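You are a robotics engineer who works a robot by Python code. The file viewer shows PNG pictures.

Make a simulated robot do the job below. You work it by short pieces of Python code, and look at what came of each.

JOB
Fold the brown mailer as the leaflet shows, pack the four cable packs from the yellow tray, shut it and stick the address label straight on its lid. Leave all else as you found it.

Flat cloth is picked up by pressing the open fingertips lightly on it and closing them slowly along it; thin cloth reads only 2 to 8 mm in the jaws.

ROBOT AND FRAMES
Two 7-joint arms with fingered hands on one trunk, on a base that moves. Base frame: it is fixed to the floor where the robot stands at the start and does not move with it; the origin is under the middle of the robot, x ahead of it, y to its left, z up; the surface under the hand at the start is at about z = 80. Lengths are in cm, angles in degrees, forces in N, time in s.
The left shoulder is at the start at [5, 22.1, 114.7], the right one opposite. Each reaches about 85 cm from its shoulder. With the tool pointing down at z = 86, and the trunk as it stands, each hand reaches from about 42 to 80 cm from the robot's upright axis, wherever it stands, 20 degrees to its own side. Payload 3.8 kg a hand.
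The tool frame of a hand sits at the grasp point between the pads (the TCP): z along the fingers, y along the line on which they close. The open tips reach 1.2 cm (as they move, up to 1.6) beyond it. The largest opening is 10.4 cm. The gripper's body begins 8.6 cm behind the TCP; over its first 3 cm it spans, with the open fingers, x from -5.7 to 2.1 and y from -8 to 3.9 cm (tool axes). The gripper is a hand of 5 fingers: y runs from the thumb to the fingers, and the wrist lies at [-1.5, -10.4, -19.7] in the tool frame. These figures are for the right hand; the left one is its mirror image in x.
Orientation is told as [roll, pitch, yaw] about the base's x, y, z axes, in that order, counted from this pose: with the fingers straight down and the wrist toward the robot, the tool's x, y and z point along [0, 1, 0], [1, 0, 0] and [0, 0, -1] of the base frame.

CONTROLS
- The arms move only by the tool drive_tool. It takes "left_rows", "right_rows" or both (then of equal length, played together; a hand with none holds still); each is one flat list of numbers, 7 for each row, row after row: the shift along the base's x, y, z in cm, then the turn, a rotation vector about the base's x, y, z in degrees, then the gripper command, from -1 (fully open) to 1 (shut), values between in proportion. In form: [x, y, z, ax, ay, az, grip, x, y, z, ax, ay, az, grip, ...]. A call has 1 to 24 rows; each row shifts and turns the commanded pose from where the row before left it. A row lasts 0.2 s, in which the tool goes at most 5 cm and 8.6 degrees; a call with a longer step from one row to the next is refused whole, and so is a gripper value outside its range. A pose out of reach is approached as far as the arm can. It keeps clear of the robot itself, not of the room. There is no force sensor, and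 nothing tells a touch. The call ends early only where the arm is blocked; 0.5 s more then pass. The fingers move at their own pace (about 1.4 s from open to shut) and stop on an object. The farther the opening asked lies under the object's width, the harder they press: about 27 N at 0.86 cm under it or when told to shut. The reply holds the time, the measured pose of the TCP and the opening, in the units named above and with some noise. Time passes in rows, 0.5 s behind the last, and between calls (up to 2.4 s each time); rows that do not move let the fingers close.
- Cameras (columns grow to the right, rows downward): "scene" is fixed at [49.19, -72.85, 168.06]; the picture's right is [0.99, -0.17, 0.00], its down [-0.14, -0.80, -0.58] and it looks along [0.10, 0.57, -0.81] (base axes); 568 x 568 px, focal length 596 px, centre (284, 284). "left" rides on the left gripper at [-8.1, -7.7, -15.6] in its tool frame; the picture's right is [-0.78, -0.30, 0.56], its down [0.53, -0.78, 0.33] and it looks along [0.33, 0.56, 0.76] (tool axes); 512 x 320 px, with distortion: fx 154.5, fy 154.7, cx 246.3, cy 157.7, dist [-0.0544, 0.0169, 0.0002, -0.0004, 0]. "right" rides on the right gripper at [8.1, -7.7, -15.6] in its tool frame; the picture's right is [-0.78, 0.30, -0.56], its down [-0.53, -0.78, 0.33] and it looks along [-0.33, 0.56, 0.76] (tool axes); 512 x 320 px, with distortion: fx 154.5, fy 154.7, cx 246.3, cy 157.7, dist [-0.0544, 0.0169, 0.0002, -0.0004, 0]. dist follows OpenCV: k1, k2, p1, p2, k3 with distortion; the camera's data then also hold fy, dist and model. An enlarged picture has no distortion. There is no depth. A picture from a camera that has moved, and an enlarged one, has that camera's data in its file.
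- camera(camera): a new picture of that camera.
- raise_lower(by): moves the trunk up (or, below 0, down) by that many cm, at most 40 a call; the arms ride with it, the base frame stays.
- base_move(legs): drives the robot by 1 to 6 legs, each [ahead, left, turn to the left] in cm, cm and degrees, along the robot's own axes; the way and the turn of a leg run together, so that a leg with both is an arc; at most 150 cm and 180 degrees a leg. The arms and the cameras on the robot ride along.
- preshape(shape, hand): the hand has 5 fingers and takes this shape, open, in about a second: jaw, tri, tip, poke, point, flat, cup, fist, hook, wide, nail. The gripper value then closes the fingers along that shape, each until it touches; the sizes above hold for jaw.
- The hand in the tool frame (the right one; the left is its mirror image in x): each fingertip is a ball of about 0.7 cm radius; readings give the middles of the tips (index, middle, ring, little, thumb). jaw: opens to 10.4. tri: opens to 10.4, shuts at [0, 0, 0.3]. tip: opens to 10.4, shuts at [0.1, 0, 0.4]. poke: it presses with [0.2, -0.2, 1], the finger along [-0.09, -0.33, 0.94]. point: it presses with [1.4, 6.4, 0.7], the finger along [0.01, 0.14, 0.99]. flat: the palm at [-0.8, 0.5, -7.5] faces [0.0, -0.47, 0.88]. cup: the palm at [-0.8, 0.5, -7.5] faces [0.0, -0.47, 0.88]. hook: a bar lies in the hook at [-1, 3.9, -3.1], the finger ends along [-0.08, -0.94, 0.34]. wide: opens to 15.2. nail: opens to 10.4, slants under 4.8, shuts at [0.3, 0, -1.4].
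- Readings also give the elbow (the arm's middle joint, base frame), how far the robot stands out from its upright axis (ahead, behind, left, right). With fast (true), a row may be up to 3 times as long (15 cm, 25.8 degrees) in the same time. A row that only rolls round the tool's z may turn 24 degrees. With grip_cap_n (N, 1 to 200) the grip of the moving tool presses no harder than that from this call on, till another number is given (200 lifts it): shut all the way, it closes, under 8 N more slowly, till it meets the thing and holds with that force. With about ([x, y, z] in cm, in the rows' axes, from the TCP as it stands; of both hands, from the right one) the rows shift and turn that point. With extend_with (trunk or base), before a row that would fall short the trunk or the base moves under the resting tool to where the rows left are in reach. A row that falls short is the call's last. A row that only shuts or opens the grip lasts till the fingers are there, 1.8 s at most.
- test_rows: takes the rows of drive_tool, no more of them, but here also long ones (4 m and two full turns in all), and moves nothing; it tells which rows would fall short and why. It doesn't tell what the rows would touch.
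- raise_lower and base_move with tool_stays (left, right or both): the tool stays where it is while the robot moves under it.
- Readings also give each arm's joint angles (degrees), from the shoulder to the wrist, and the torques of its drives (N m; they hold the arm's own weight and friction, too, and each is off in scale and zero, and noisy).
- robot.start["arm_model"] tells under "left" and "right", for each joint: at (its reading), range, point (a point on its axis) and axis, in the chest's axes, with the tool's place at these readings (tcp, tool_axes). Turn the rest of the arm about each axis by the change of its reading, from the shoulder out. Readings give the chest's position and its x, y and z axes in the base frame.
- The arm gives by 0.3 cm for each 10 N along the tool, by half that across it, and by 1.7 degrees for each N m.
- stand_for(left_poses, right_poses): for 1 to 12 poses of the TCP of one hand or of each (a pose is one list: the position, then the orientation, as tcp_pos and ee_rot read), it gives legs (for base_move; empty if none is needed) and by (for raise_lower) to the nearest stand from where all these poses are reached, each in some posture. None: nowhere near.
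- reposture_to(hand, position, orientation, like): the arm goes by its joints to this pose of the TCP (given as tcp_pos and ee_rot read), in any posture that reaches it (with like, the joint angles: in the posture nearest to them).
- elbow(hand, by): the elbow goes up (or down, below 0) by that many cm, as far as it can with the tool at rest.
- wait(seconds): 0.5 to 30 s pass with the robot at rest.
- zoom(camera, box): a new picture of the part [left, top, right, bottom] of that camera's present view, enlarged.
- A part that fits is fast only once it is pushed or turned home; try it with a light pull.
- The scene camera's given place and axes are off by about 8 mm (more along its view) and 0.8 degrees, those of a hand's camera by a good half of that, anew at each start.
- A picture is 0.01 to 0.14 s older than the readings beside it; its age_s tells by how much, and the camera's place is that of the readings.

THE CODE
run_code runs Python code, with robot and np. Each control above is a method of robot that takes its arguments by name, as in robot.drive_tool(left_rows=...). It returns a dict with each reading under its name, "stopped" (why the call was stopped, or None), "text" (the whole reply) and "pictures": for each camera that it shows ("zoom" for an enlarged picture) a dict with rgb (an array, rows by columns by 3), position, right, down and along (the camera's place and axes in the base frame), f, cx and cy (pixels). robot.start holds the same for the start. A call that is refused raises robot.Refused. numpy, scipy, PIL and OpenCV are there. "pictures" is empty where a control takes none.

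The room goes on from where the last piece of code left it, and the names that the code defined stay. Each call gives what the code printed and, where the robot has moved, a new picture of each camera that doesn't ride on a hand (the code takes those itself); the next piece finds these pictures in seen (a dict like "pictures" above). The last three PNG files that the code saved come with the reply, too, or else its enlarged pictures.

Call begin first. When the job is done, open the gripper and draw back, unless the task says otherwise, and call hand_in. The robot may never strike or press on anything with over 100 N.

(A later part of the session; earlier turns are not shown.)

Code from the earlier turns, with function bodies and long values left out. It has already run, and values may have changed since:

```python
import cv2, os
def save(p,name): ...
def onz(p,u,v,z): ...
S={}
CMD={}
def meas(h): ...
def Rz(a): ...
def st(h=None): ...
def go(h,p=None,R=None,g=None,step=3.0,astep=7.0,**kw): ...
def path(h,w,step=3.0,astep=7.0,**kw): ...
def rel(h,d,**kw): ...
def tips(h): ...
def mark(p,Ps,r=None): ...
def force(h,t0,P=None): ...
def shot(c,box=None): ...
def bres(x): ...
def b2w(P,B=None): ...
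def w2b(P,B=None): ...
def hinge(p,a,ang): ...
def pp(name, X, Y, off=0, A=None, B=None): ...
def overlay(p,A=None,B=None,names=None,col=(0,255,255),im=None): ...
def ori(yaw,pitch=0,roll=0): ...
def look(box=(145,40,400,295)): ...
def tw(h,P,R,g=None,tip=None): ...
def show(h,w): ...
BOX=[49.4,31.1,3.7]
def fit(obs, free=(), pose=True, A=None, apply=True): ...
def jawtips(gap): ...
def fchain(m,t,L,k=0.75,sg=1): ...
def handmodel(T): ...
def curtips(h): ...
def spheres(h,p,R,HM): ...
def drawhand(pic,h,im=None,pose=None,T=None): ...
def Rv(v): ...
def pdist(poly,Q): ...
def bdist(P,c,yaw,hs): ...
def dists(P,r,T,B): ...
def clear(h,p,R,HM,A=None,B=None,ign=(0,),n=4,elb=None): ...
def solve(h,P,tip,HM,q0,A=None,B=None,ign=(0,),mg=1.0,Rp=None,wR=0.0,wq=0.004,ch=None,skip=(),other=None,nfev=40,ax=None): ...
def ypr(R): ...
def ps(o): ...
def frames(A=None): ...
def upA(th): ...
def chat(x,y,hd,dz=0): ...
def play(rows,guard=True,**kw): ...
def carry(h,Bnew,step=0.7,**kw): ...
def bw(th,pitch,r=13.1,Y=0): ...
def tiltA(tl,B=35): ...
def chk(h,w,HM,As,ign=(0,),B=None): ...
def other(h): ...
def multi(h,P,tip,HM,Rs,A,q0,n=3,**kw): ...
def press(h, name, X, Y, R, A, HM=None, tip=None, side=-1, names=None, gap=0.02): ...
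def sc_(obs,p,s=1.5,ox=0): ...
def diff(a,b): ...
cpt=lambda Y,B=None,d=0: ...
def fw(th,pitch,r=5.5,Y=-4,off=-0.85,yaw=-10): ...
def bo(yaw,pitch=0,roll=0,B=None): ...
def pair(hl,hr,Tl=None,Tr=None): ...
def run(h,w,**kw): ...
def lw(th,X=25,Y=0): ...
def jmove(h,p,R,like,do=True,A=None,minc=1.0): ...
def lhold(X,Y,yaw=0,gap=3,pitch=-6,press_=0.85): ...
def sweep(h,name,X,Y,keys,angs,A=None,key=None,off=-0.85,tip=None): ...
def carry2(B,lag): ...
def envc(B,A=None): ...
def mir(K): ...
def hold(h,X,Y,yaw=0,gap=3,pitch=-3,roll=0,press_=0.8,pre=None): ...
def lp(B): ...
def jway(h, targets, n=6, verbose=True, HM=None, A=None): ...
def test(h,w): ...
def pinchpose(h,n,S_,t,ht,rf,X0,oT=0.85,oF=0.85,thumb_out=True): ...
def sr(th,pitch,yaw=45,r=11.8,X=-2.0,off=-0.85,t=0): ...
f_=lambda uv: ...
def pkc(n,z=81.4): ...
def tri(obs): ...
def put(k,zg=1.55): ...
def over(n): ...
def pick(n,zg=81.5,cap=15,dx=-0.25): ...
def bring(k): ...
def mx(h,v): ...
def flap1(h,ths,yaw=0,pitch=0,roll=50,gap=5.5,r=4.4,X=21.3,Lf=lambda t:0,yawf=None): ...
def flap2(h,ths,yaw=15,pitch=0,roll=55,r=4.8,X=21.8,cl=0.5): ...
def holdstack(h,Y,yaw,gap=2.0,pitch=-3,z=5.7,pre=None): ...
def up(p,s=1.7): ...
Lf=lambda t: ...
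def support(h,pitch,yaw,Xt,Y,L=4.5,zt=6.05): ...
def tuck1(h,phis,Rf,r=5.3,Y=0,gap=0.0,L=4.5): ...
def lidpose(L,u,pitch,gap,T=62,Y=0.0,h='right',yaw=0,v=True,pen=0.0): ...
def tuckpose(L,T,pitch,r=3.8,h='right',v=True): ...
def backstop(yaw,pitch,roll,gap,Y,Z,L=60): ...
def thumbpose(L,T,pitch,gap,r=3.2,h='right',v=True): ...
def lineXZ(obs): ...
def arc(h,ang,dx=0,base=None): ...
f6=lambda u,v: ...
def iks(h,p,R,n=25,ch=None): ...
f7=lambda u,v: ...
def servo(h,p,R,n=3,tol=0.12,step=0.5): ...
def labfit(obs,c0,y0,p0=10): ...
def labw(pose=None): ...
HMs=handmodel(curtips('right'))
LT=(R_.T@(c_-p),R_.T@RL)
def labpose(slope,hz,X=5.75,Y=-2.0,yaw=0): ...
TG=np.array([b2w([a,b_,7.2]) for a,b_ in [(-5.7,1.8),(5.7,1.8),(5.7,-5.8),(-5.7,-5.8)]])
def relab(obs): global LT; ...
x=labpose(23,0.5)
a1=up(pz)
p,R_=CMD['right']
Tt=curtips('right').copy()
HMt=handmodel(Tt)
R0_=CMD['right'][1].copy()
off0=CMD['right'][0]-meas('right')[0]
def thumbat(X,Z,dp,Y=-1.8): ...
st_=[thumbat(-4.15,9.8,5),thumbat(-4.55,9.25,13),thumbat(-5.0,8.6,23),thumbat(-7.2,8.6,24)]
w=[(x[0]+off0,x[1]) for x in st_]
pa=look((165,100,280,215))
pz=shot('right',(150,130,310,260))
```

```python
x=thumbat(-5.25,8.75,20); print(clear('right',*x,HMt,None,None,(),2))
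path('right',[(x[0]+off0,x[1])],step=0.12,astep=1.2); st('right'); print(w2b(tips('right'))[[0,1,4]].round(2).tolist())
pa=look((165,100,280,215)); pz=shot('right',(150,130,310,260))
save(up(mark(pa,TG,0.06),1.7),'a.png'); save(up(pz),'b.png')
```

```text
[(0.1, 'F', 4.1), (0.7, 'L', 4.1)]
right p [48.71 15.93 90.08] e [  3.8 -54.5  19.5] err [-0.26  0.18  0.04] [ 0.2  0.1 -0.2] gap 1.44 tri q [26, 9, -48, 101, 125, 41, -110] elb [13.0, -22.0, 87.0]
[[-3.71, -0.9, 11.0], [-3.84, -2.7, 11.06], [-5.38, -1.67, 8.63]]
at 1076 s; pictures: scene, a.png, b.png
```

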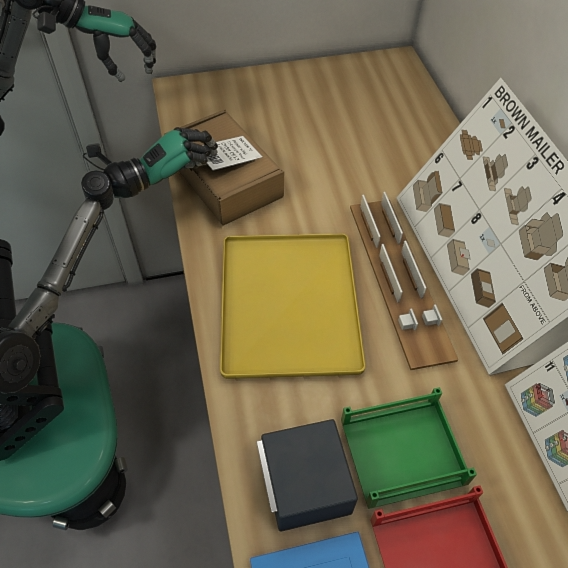

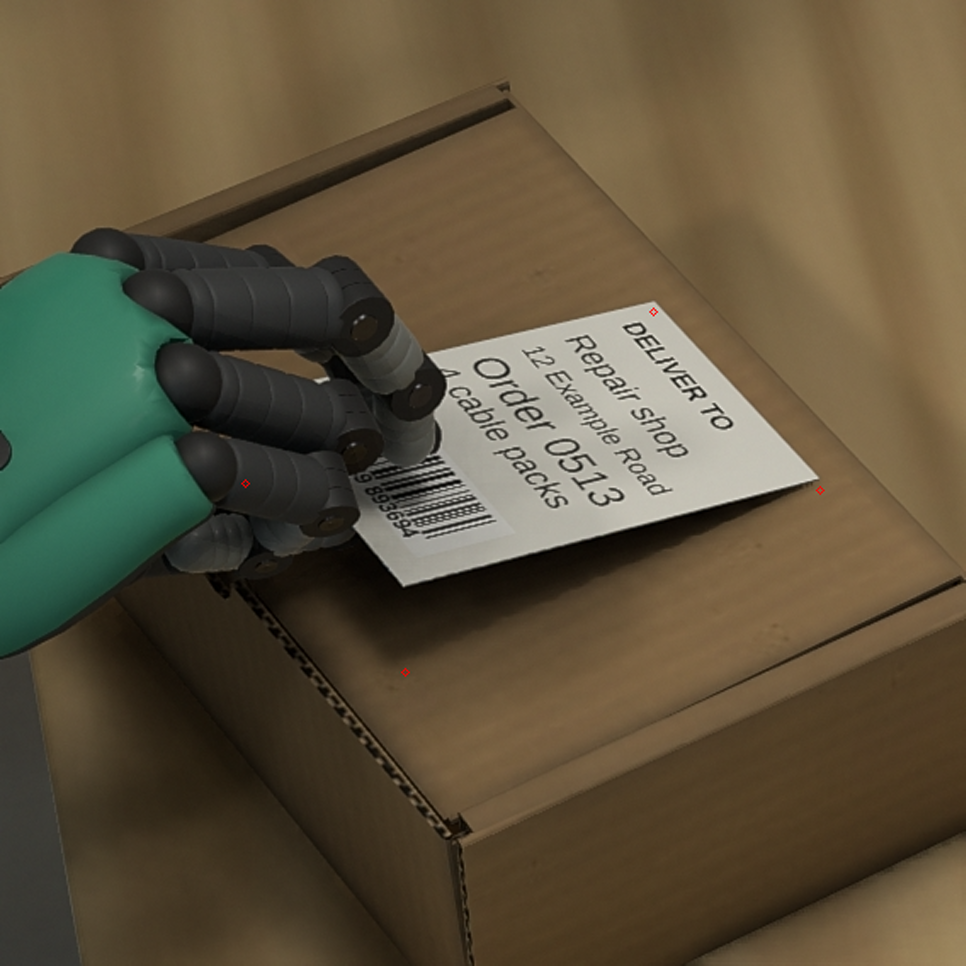

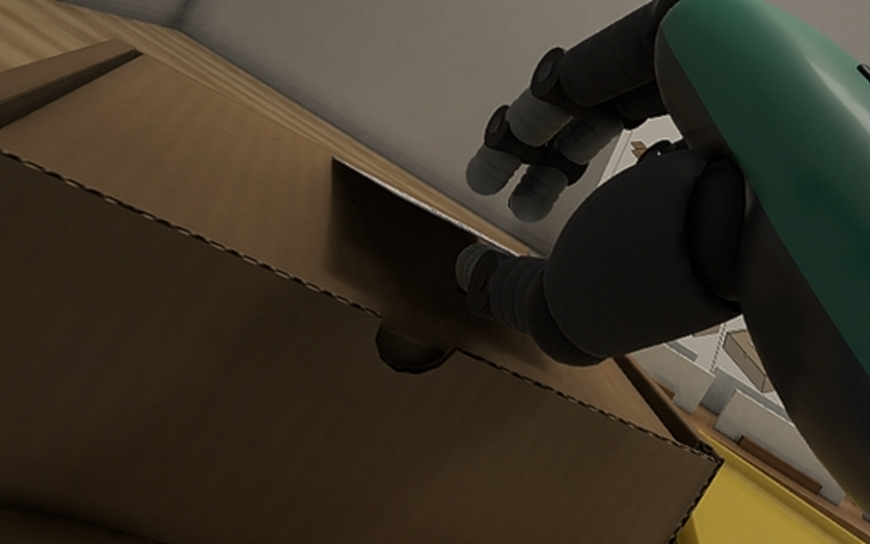

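```python
D=Rz(BOX[2]); p=CMD['right'][0].copy()
go('right',p+D@[-0.6,0,0.1],step=0.1); pa=look((165,100,280,215)); save(up(mark(pa,TG,0.06),1.5),'c.png')
go('right',p+D@[-2.0,0,0.1],step=0.12); st('right'); print(w2b(tips('right'))[[0,1,4]].round(2).tolist())
pa=look((165,100,280,215)); pz=shot('right',(150,130,310,260))
save(up(mark(pa,TG,0.06),1.7),'a.png'); save(up(pz),'b.png')
```

```text
right p [46.96 15.11 90.18] e [  3.9 -54.4  19.6] err [-0.19  0.19  0.04] [ 0.3  0.2 -0. ] gap 1.44 tri q [25, 12, -51, 106, 126, 45, -109] elb [12.0, -24.0, 87.0]
[[-5.64, -0.92, 11.1], [-5.77, -2.72, 11.16], [-7.32, -1.69, 8.73]]
at 1080 s; pictures: scene, c.png, a.png, b.png
```

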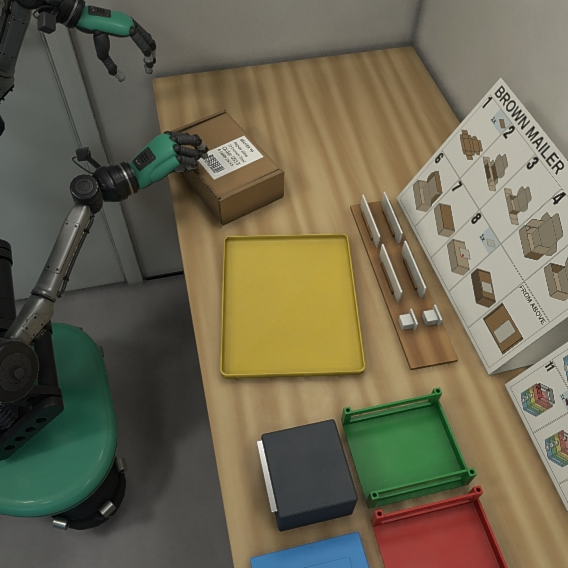

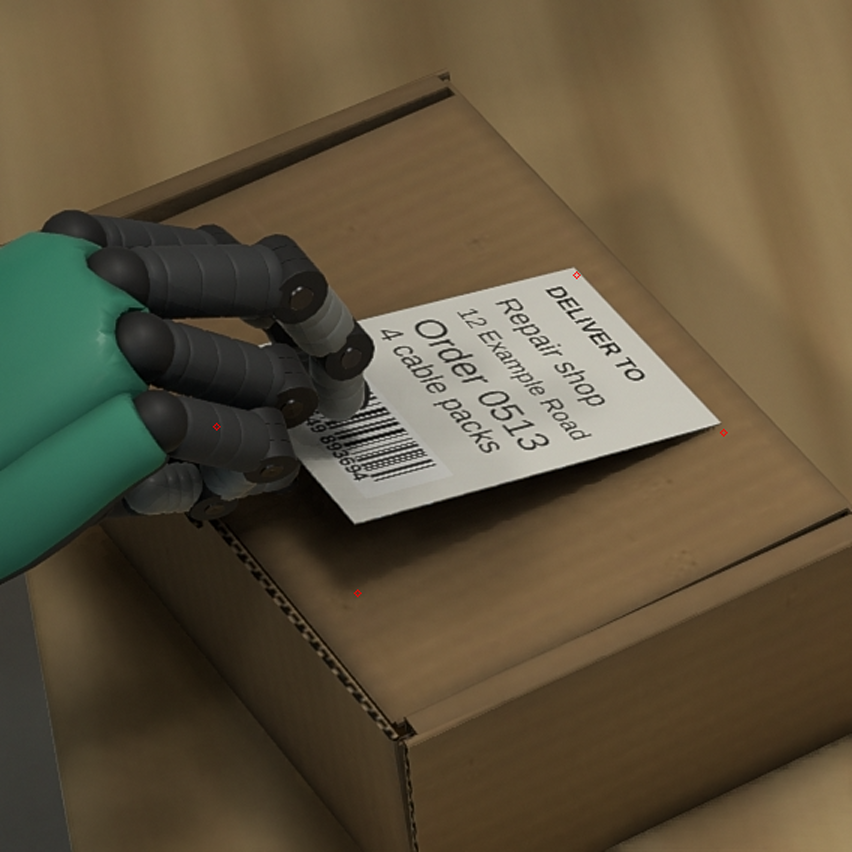

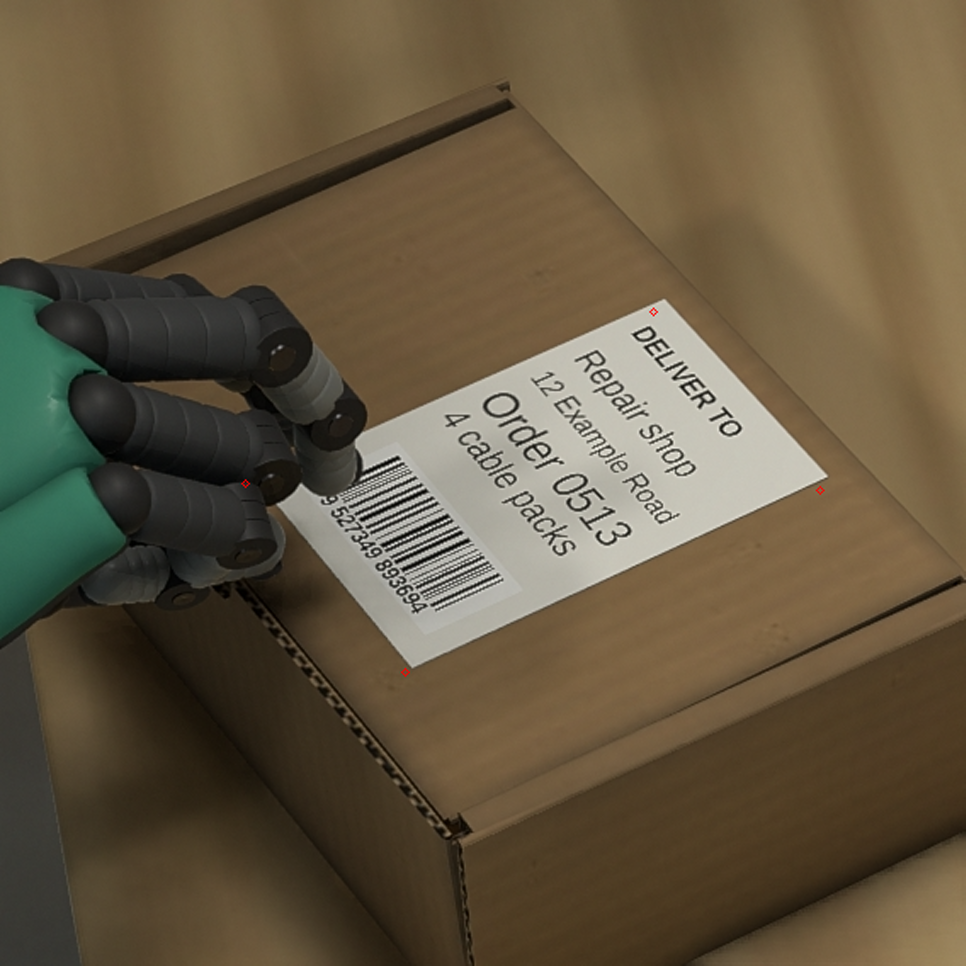

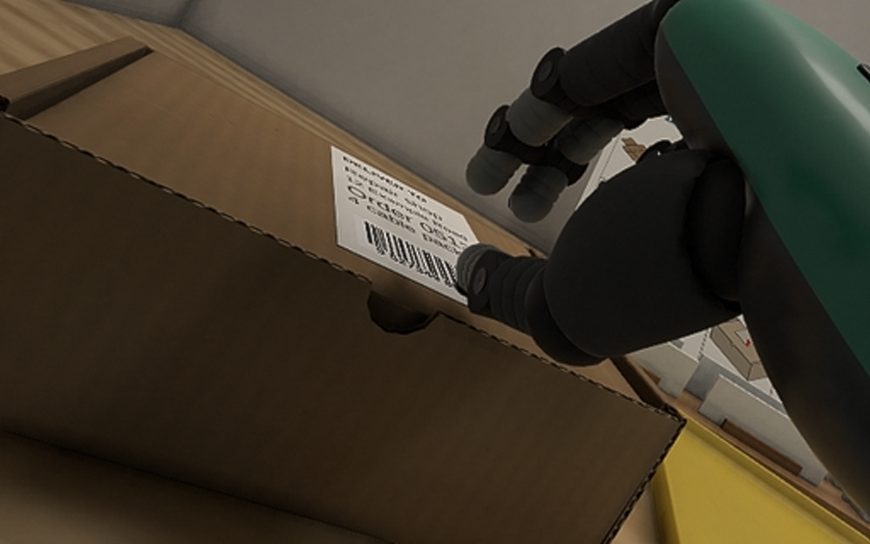

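```python
R_=CMD['right'][1]
w=[(b2w([-9,-3,13]),R_),(b2w([-11,-14,17]),bo(-8,-65)),(np.array([48,-15,100.]),ori(8,-75))]
show('right',w); run('right',w,step=2,astep=4); st('right')
def labcheck(p,uv,s=1.7):
    Q=w2b(np.array([onz(p,(u+.5)/s-.5,(v+.5)/s-.5,80+z) for (u,v),z in zip(uv,[7.1,7.4,7.4,7.1])])); print(Q[:,:2].round(2).tolist(),'centre',Q.mean(0)[:2].round(2))
    e=Q[1]+Q[2]-Q[0]-Q[3]; f=Q[0]+Q[1]-Q[2]-Q[3]; print('skew',np.degrees(np.arctan2(e[1],e[0])).round(2),(np.degrees(np.arctan2(f[1],f[0]))-90).round(2))
pa0=look((165,100,280,215)); save(up(pa0,1.7),'a.png')
def dab(X,Y,gap=3.0,Ft=13,yaw=-12):
    R=bo(yaw,-1.5); H=b2w([X,Y,0]); zl=7.2+X*0.025
    go('left',H+[0,0,zl+2.4],R,1-gap/5.2,step=2); go('left',H+[0,0,zl+1.6],step=0.5); t0=np.array(S['left_joint torques'])
    go('left',H+[0,0,zl+0.6],step=0.25)
    for k in range(4):
        F=force('left',t0,meas('left')[0])
        if F[2]>Ft: break
        rel('left',[0,0,-0.22])
    robot.wait(seconds=1.0); print((X,Y),'F',F.round(1),w2b(tips('left'))[[0,1,4]].round(2).tolist())
    go('left',H+[0,0,zl+2.6],step=0.5)
w=[(b2w([-3,6,16]),bo(-12,-3),1-3/5.2),(b2w([0,-2.2,12]),bo(-12,-1.5))]
chk('left',w,handmodel(jawtips(3)),None,()); show('left',w); run('left',w,step=2.5)
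dab(0.1,-2.1)
save(up(look((165,100,280,215)),1.7),'b.png')
```

```text
1 0.0 elb [ 12. -30.  88.] wr [26. -1. 96.] [  21.   23.  -46.  119.  126.   46. -110.]
3 0.0 elb [  8. -37.  90.] wr [ 27. -10.  96.] [ 11.  37. -34. 127. 115.  43. -94.]
5 0.01 elb [  5. -44.  95.] wr [ 27. -20.  95.] [ -5.  52. -17. 131. 104.  46. -72.]
right p [ 47.72 -14.6  100.05] e [  0.8 -75.2   7.4] err [-0.28  0.4   0.05] [ 0.2 -0.2  0.2] gap 1.44 tri q [-4, 53, -19, 131, 104, 48, -72] elb [5.0, -44.0, 96.0]
0 [(7.9, 'F', 4.0), (7.9, 'L', 1.0), (8.1, 'T', 4.0)]
1 [(3.7, 'L', 1.0), (5.6, 'B', 2.0), (5.9, 'T', 4.0)]
1 0.0 elb [ 9. 33. 91.] wr [ 31.  26. 115.] [  39.   17.  -12.  118.   15. -101.   20.]
3 0.0 elb [14. 28. 94.] wr [ 39.  20. 113.] [ 48.   8. -23.  99.   6. -97.  25.]
4 0.0 elb [16. 26. 95.] wr [ 42.  17. 111.] [ 51.   3. -26.  89.   4. -92.  27.]
(0.1, -2.1) F [-1.3  2.4 13.8] [[2.09, -3.32, 8.22], [2.51, -1.66, 8.27], [-2.24, -1.68, 8.17]]
at 1093 s; pictures: scene, a.png, b.png
```

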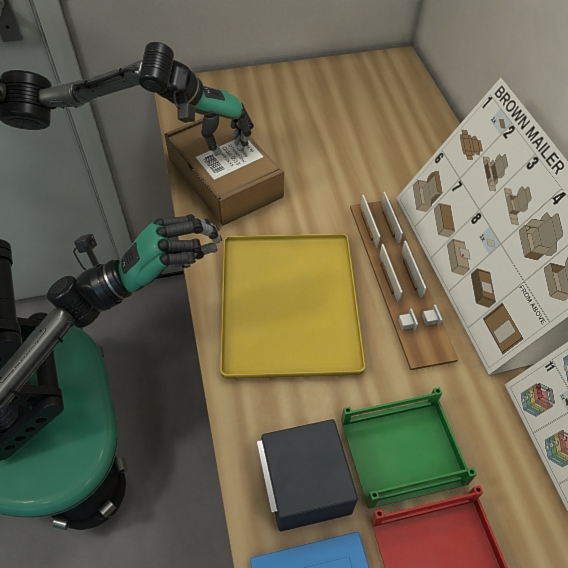

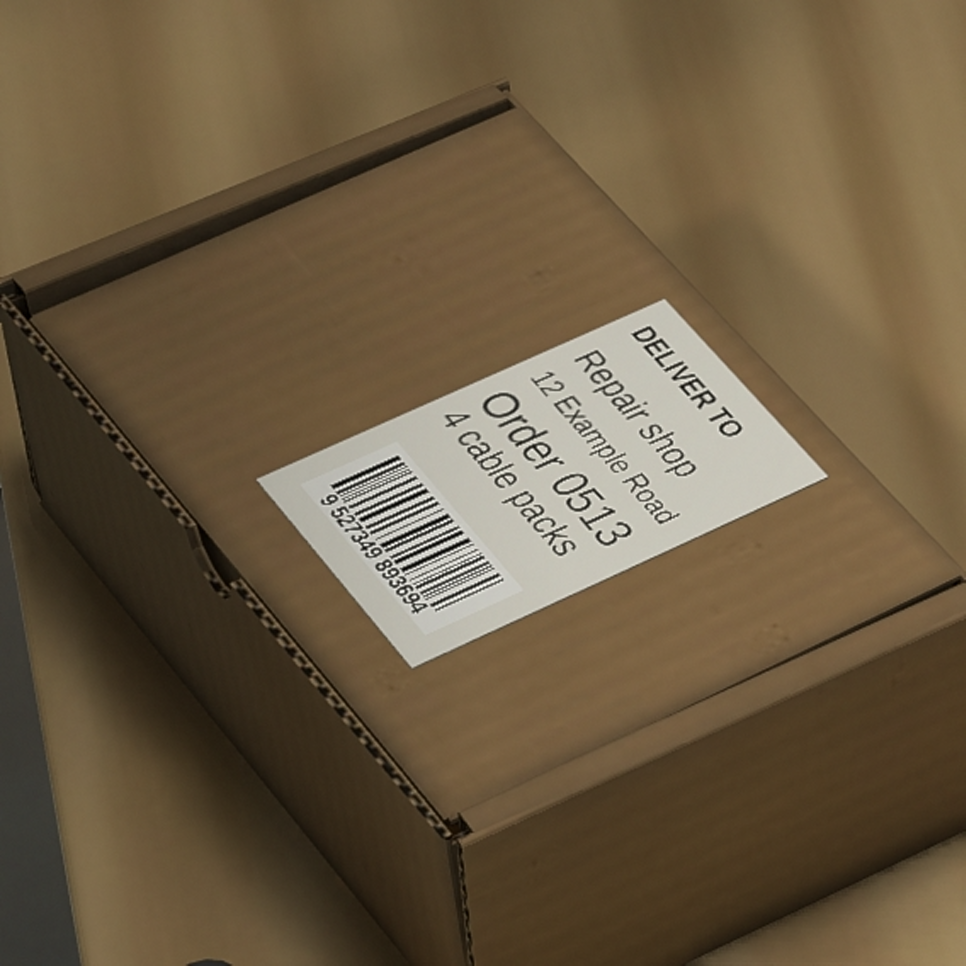

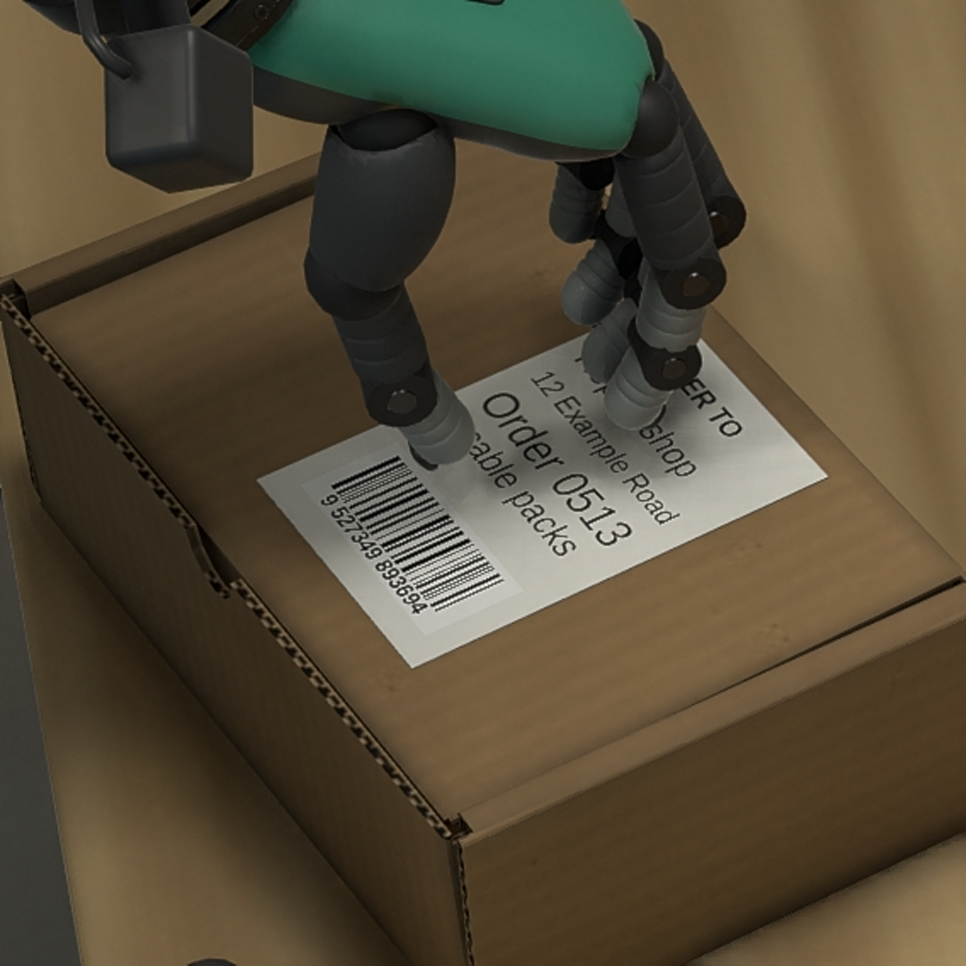

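```python
labcheck(pa0,[(257,479),(665,299),(827,475),(413,667)])
def dab(X,Y,gap=3.0,Ft=13,yaw=0,pitch=-2.5):
    R=bo(yaw,pitch); H=b2w([X,Y,0]); zl=7.35+X*0.025
    go('left',H+[0,0,zl+2.5],R,1-gap/5.2,step=1.5); go('left',H+[0,0,zl+2.5]); go('left',H+[0,0,zl+1.6],step=0.5); t0=np.array(S['left_joint torques'])
    go('left',H+[0,0,zl+0.55],step=0.25)
    for k in range(4):
        F=force('left',t0,meas('left')[0])
        if F[2]>Ft: break
        rel('left',[0,0,-0.2])
    robot.wait(seconds=1.0); print((X,Y),'F',F.round(1),w2b(tips('left'))[[0,1,4]].round(2).tolist())
    go('left',H+[0,0,zl+2.5],step=0.5)
dab(0.25,-2.2,7.2); dab(0.25,-4.6,7.2); dab(0.25,0.2,7.2)
dab(0.2,0.1,1.2); dab(0.2,-4.5,1.2); dab(0.2,-2.0,0.6)
go('left',b2w([-2,5,15]),bo(-8,-4),1-4/5.2,step=2)
pa1=look((165,100,280,215)); save(up(pa1,1.7),'b.png')
```

```text
[[-5.35, 1.89], [6.07, 1.85], [6.0, -5.66], [-5.4, -5.67]] centre [ 0.33 -1.9 ]
skew -0.06 -0.47
(0.25, -2.2) F [ 1.2  2.  13.8] [[4.64, -2.85, 8.07], [4.59, -1.11, 8.21], [-4.1, -2.13, 7.83]]
(0.25, -4.6) F [-1.5  1.4 16. ] [[4.69, -5.28, 8.22], [4.55, -3.61, 8.21], [-4.11, -4.69, 7.85]]
(0.25, 0.2) F [ 0.2  0.7 14.1] [[4.65, -0.41, 8.01], [4.71, 1.26, 7.96], [-4.01, 0.17, 7.76]]
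(0.2, 0.1) F [-0.3 -0.3 13.3] [[1.45, -0.46, 8.21], [1.51, 1.21, 8.17], [-1.15, 0.06, 8.11]]
(0.2, -4.5) F [-3.3 -1.6 13.3] [[1.05, -5.24, 7.95], [1.19, -3.59, 7.95], [-1.15, -4.56, 7.91]]
(0.2, -2.0) F [-1.9  0.4 14.3] [[1.2, -2.68, 8.05], [1.16, -1.0, 8.02], [-0.84, -2.07, 8.05]]
at 1139 s; pictures: scene, b.png
```

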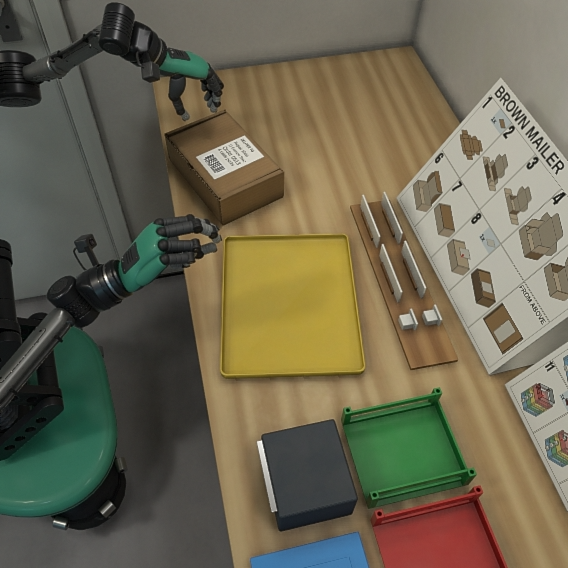

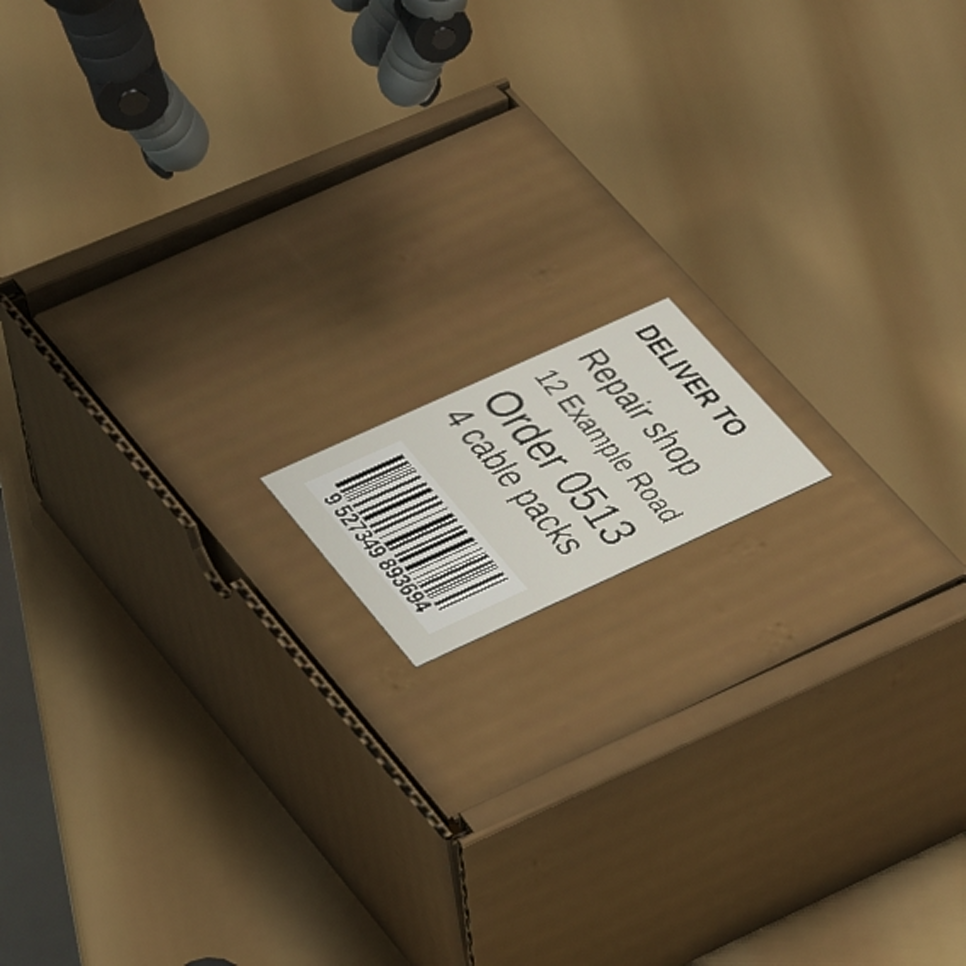

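```python
R_=bo(0,-2.5); H=b2w([0.4,-2.0,0]); D=Rz(BOX[2])
go('left',H+[0,0,10.5],R_,1-1.0/5.2,step=2); go('left',H+[0,0,8.9],step=0.4); t0=np.array(S['left_joint torques'])
for k in range(8):
    rel('left',[0,0,-0.12]); F=force('left',t0,meas('left')[0]); print(w2b(tips('left'))[[0,1,4],2].round(2),F.round(1))
    if F[2]>2.8: break
go('left',CMD['left'][0]+D@[-0.8,0,0],step=0.1); st('left'); print(w2b(tips('left'))[[0,1,4]].round(2).tolist(),force('left',t0,meas('left')[0]).round(1))
go('left',CMD['left'][0]+[0,0,2.5],step=0.5); go('left',b2w([-2,5,15]),bo(-8,-4),1-4/5.2,step=2)
pa2=look((165,100,280,215)); save(up(pa2,1.7),'b.png')
a,b_=[cv2.cvtColor(x['rgb'],cv2.COLOR_RGB2GRAY).astype(np.float32) for x in (pa1,pa2)]
for nm,(x0,y0,x1,y1) in {'label':(230,220,400,340),'lid back-right corner':(500,310,567,370),'front-right corner':(235,455,310,530),'lid mark':(430,355,480,390),'notch':(100,295,165,365)}.items():
    print(nm,np.round(cv2.phaseCorrelate(a[y0:y1,x0:x1].copy(),b_[y0:y1,x0:x1].copy(),cv2.createHanningWindow((x1-x0,y1-y0),cv2.CV_32F))[0],2))
```

```text
[8.36 8.33 8.34] [ 0.2 -0.8 -0.9]
[8.42 8.39 8.4 ] [ 0.4  0.  -0.6]
[8.29 8.26 8.27] [ 1.  -0.4 -0.4]
[8.15 8.12 8.13] [ 1.4  0.1 -0.2]
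[8.14 8.11 8.12] [0.5 0.1 2. ]
[8.16 8.12 8.14] [-0.3 -0.2  4.4]
left p [53.   17.38 88.53] e [-0.3 -2.7 24.5] err [ 0.16 -0.14  0.35] [-0.2 -0.3  0.1] gap 0.83 jaw q [56, 13, -43, 88, 8, -91, 52] elb [16.0, 30.0, 96.0]
[[0.86, -2.87, 8.23], [0.96, -1.08, 8.18], [-1.49, -2.16, 8.19]] [2.5 0.4 5. ]
label [-0.05  0.  ]
lid back-right corner [-0.04 -0.09]
front-right corner [0.39 0.46]
lid mark [-0.04 -0.  ]
notch [-0.09 -0.03]
at 1150 s; pictures: scene, b.png
```

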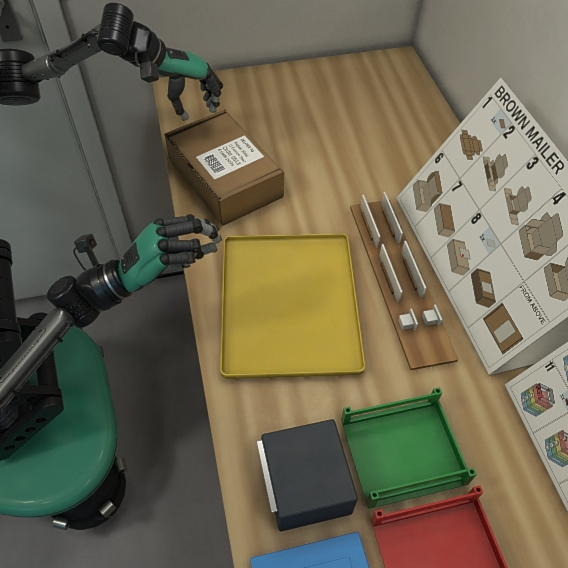

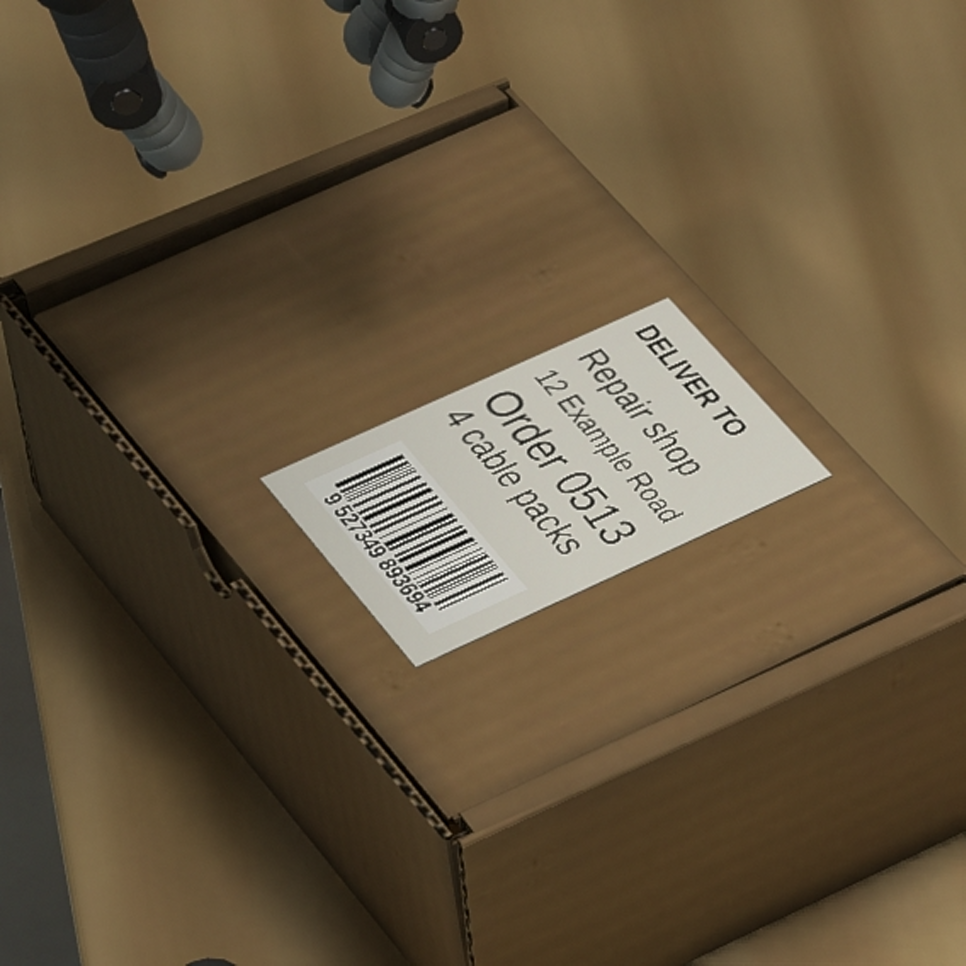

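```python
w=[(b2w([-5,10,20]),bo(-15,-8),0.0),(np.array([40,29,102.]),ori(8,-10),-1.0)]
show('left',w); run('left',w,step=2.5)
run('right',[(np.array([44,-22,102.]),ori(8,-75),-1.0)],grip_cap_n=200); st()
pl=shot('left',(140,20,420,230))
robot.wait(seconds=8)
pf=shot('scene'); s0=robot.start['pictures']['scene']['rgb']
save(np.hstack([s0,pf['rgb']]),'a.png'); save(up(look((150,95,295,240)),1.6),'b.png'); save(up(pl),'c.png')
a,b_=[cv2.cvtColor(x,cv2.COLOR_RGB2GRAY).astype(np.float32) for x in (s0,pf['rgb'])]
for nm,(x0,y0,x1,y1) in {'rack':(350,190,460,370),'disp':(290,415,345,535),'green':(340,385,480,500),'leaflet':(440,100,560,340),'tray corner':(335,345,380,390),'blue':(250,530,380,568)}.items():
    print(nm,np.round(cv2.phaseCorrelate(a[y0:y1,x0:x1].copy(),b_[y0:y1,x0:x1].copy(),cv2.createHanningWindow((x1-x0,y1-y0),cv2.CV_32F))[0],2))
```

```text
1 0.0 elb [ 9. 40. 97.] wr [ 31.  26. 118.] [ 49.  34. -25. 119.  29. -97.  35.]
2 0.0 elb [ 6. 43. 97.] wr [ 26.  29. 120.] [ 44.  40. -16. 127.  35. -98.  33.]
left p [ 39.93  28.87 102.09] e [  0.3 -10.    8. ] err [-0.07 -0.13  0.09] [0.3 0.  0.1] gap 9.64 jaw q [44, 40, -17, 127, 35, -98, 34] elb [6.0, 43.0, 98.0]
right p [ 43.92 -21.7  102.26] e [  0.7 -75.    7.2] err [-0.08  0.3   0.26] [ 0.2  0.  -0.1] gap 9.37 tri q [-40, 65, 13, 140, 102, 52, -57] elb [-0.0, -49.0, 104.0]
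rack [-0.02 -0.01]
disp [-5.94  7.25]
green [-0.01  0.05]
leaflet [-0. -0.]
tray corner [4.14 4.4 ]
blue [0.5  0.08]
at 1162 s; pictures: scene, a.png, b.png, c.png
```

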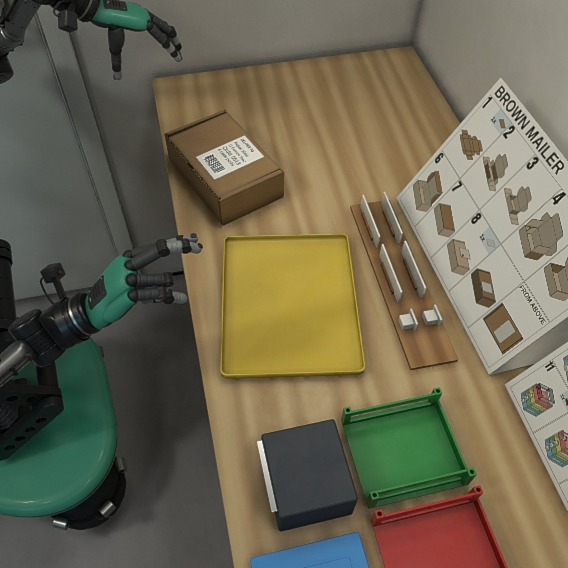

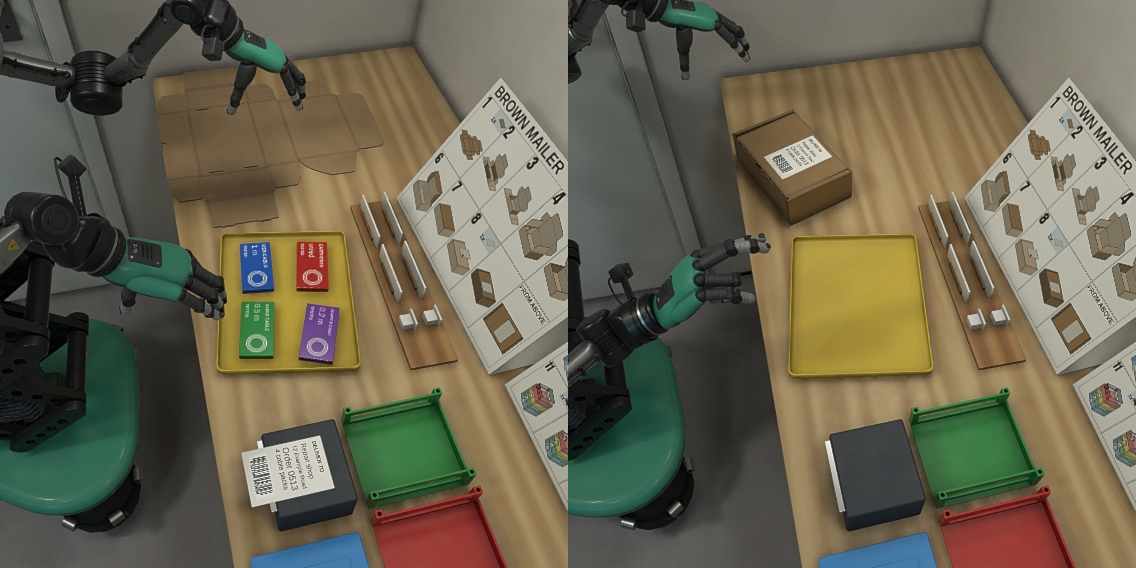

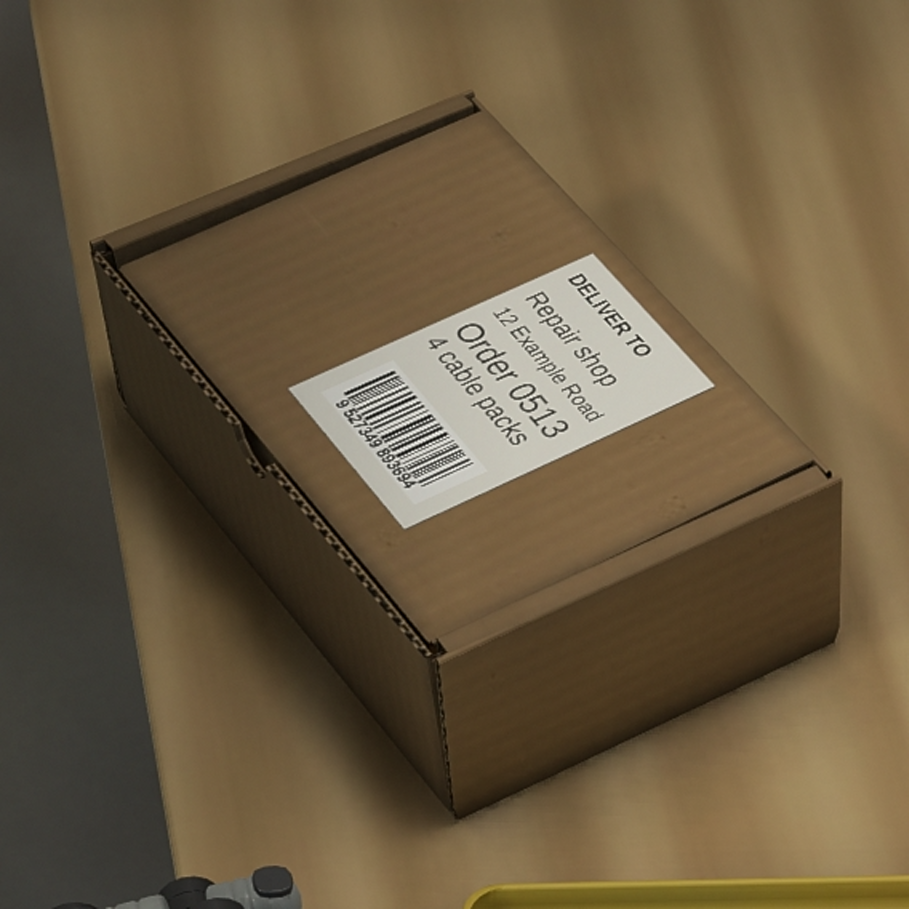

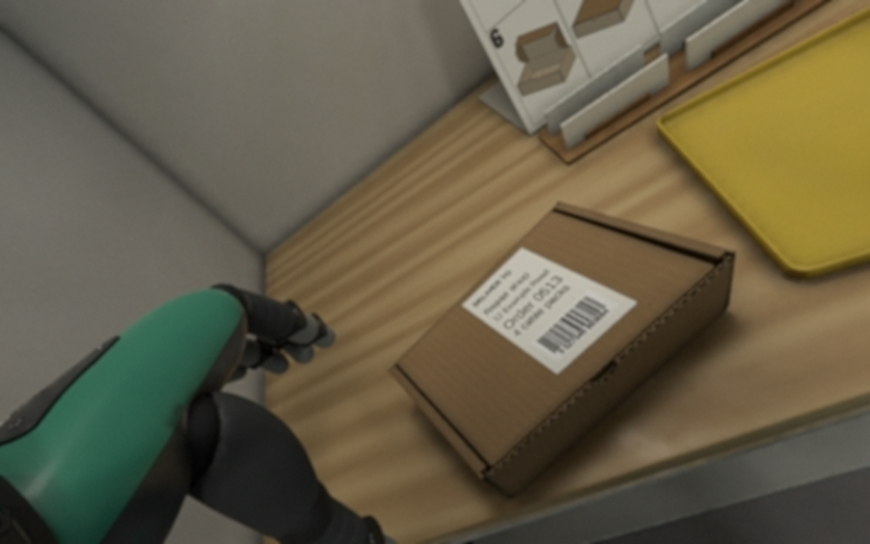

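Request:
hand_in()

```text
Handed in.
```

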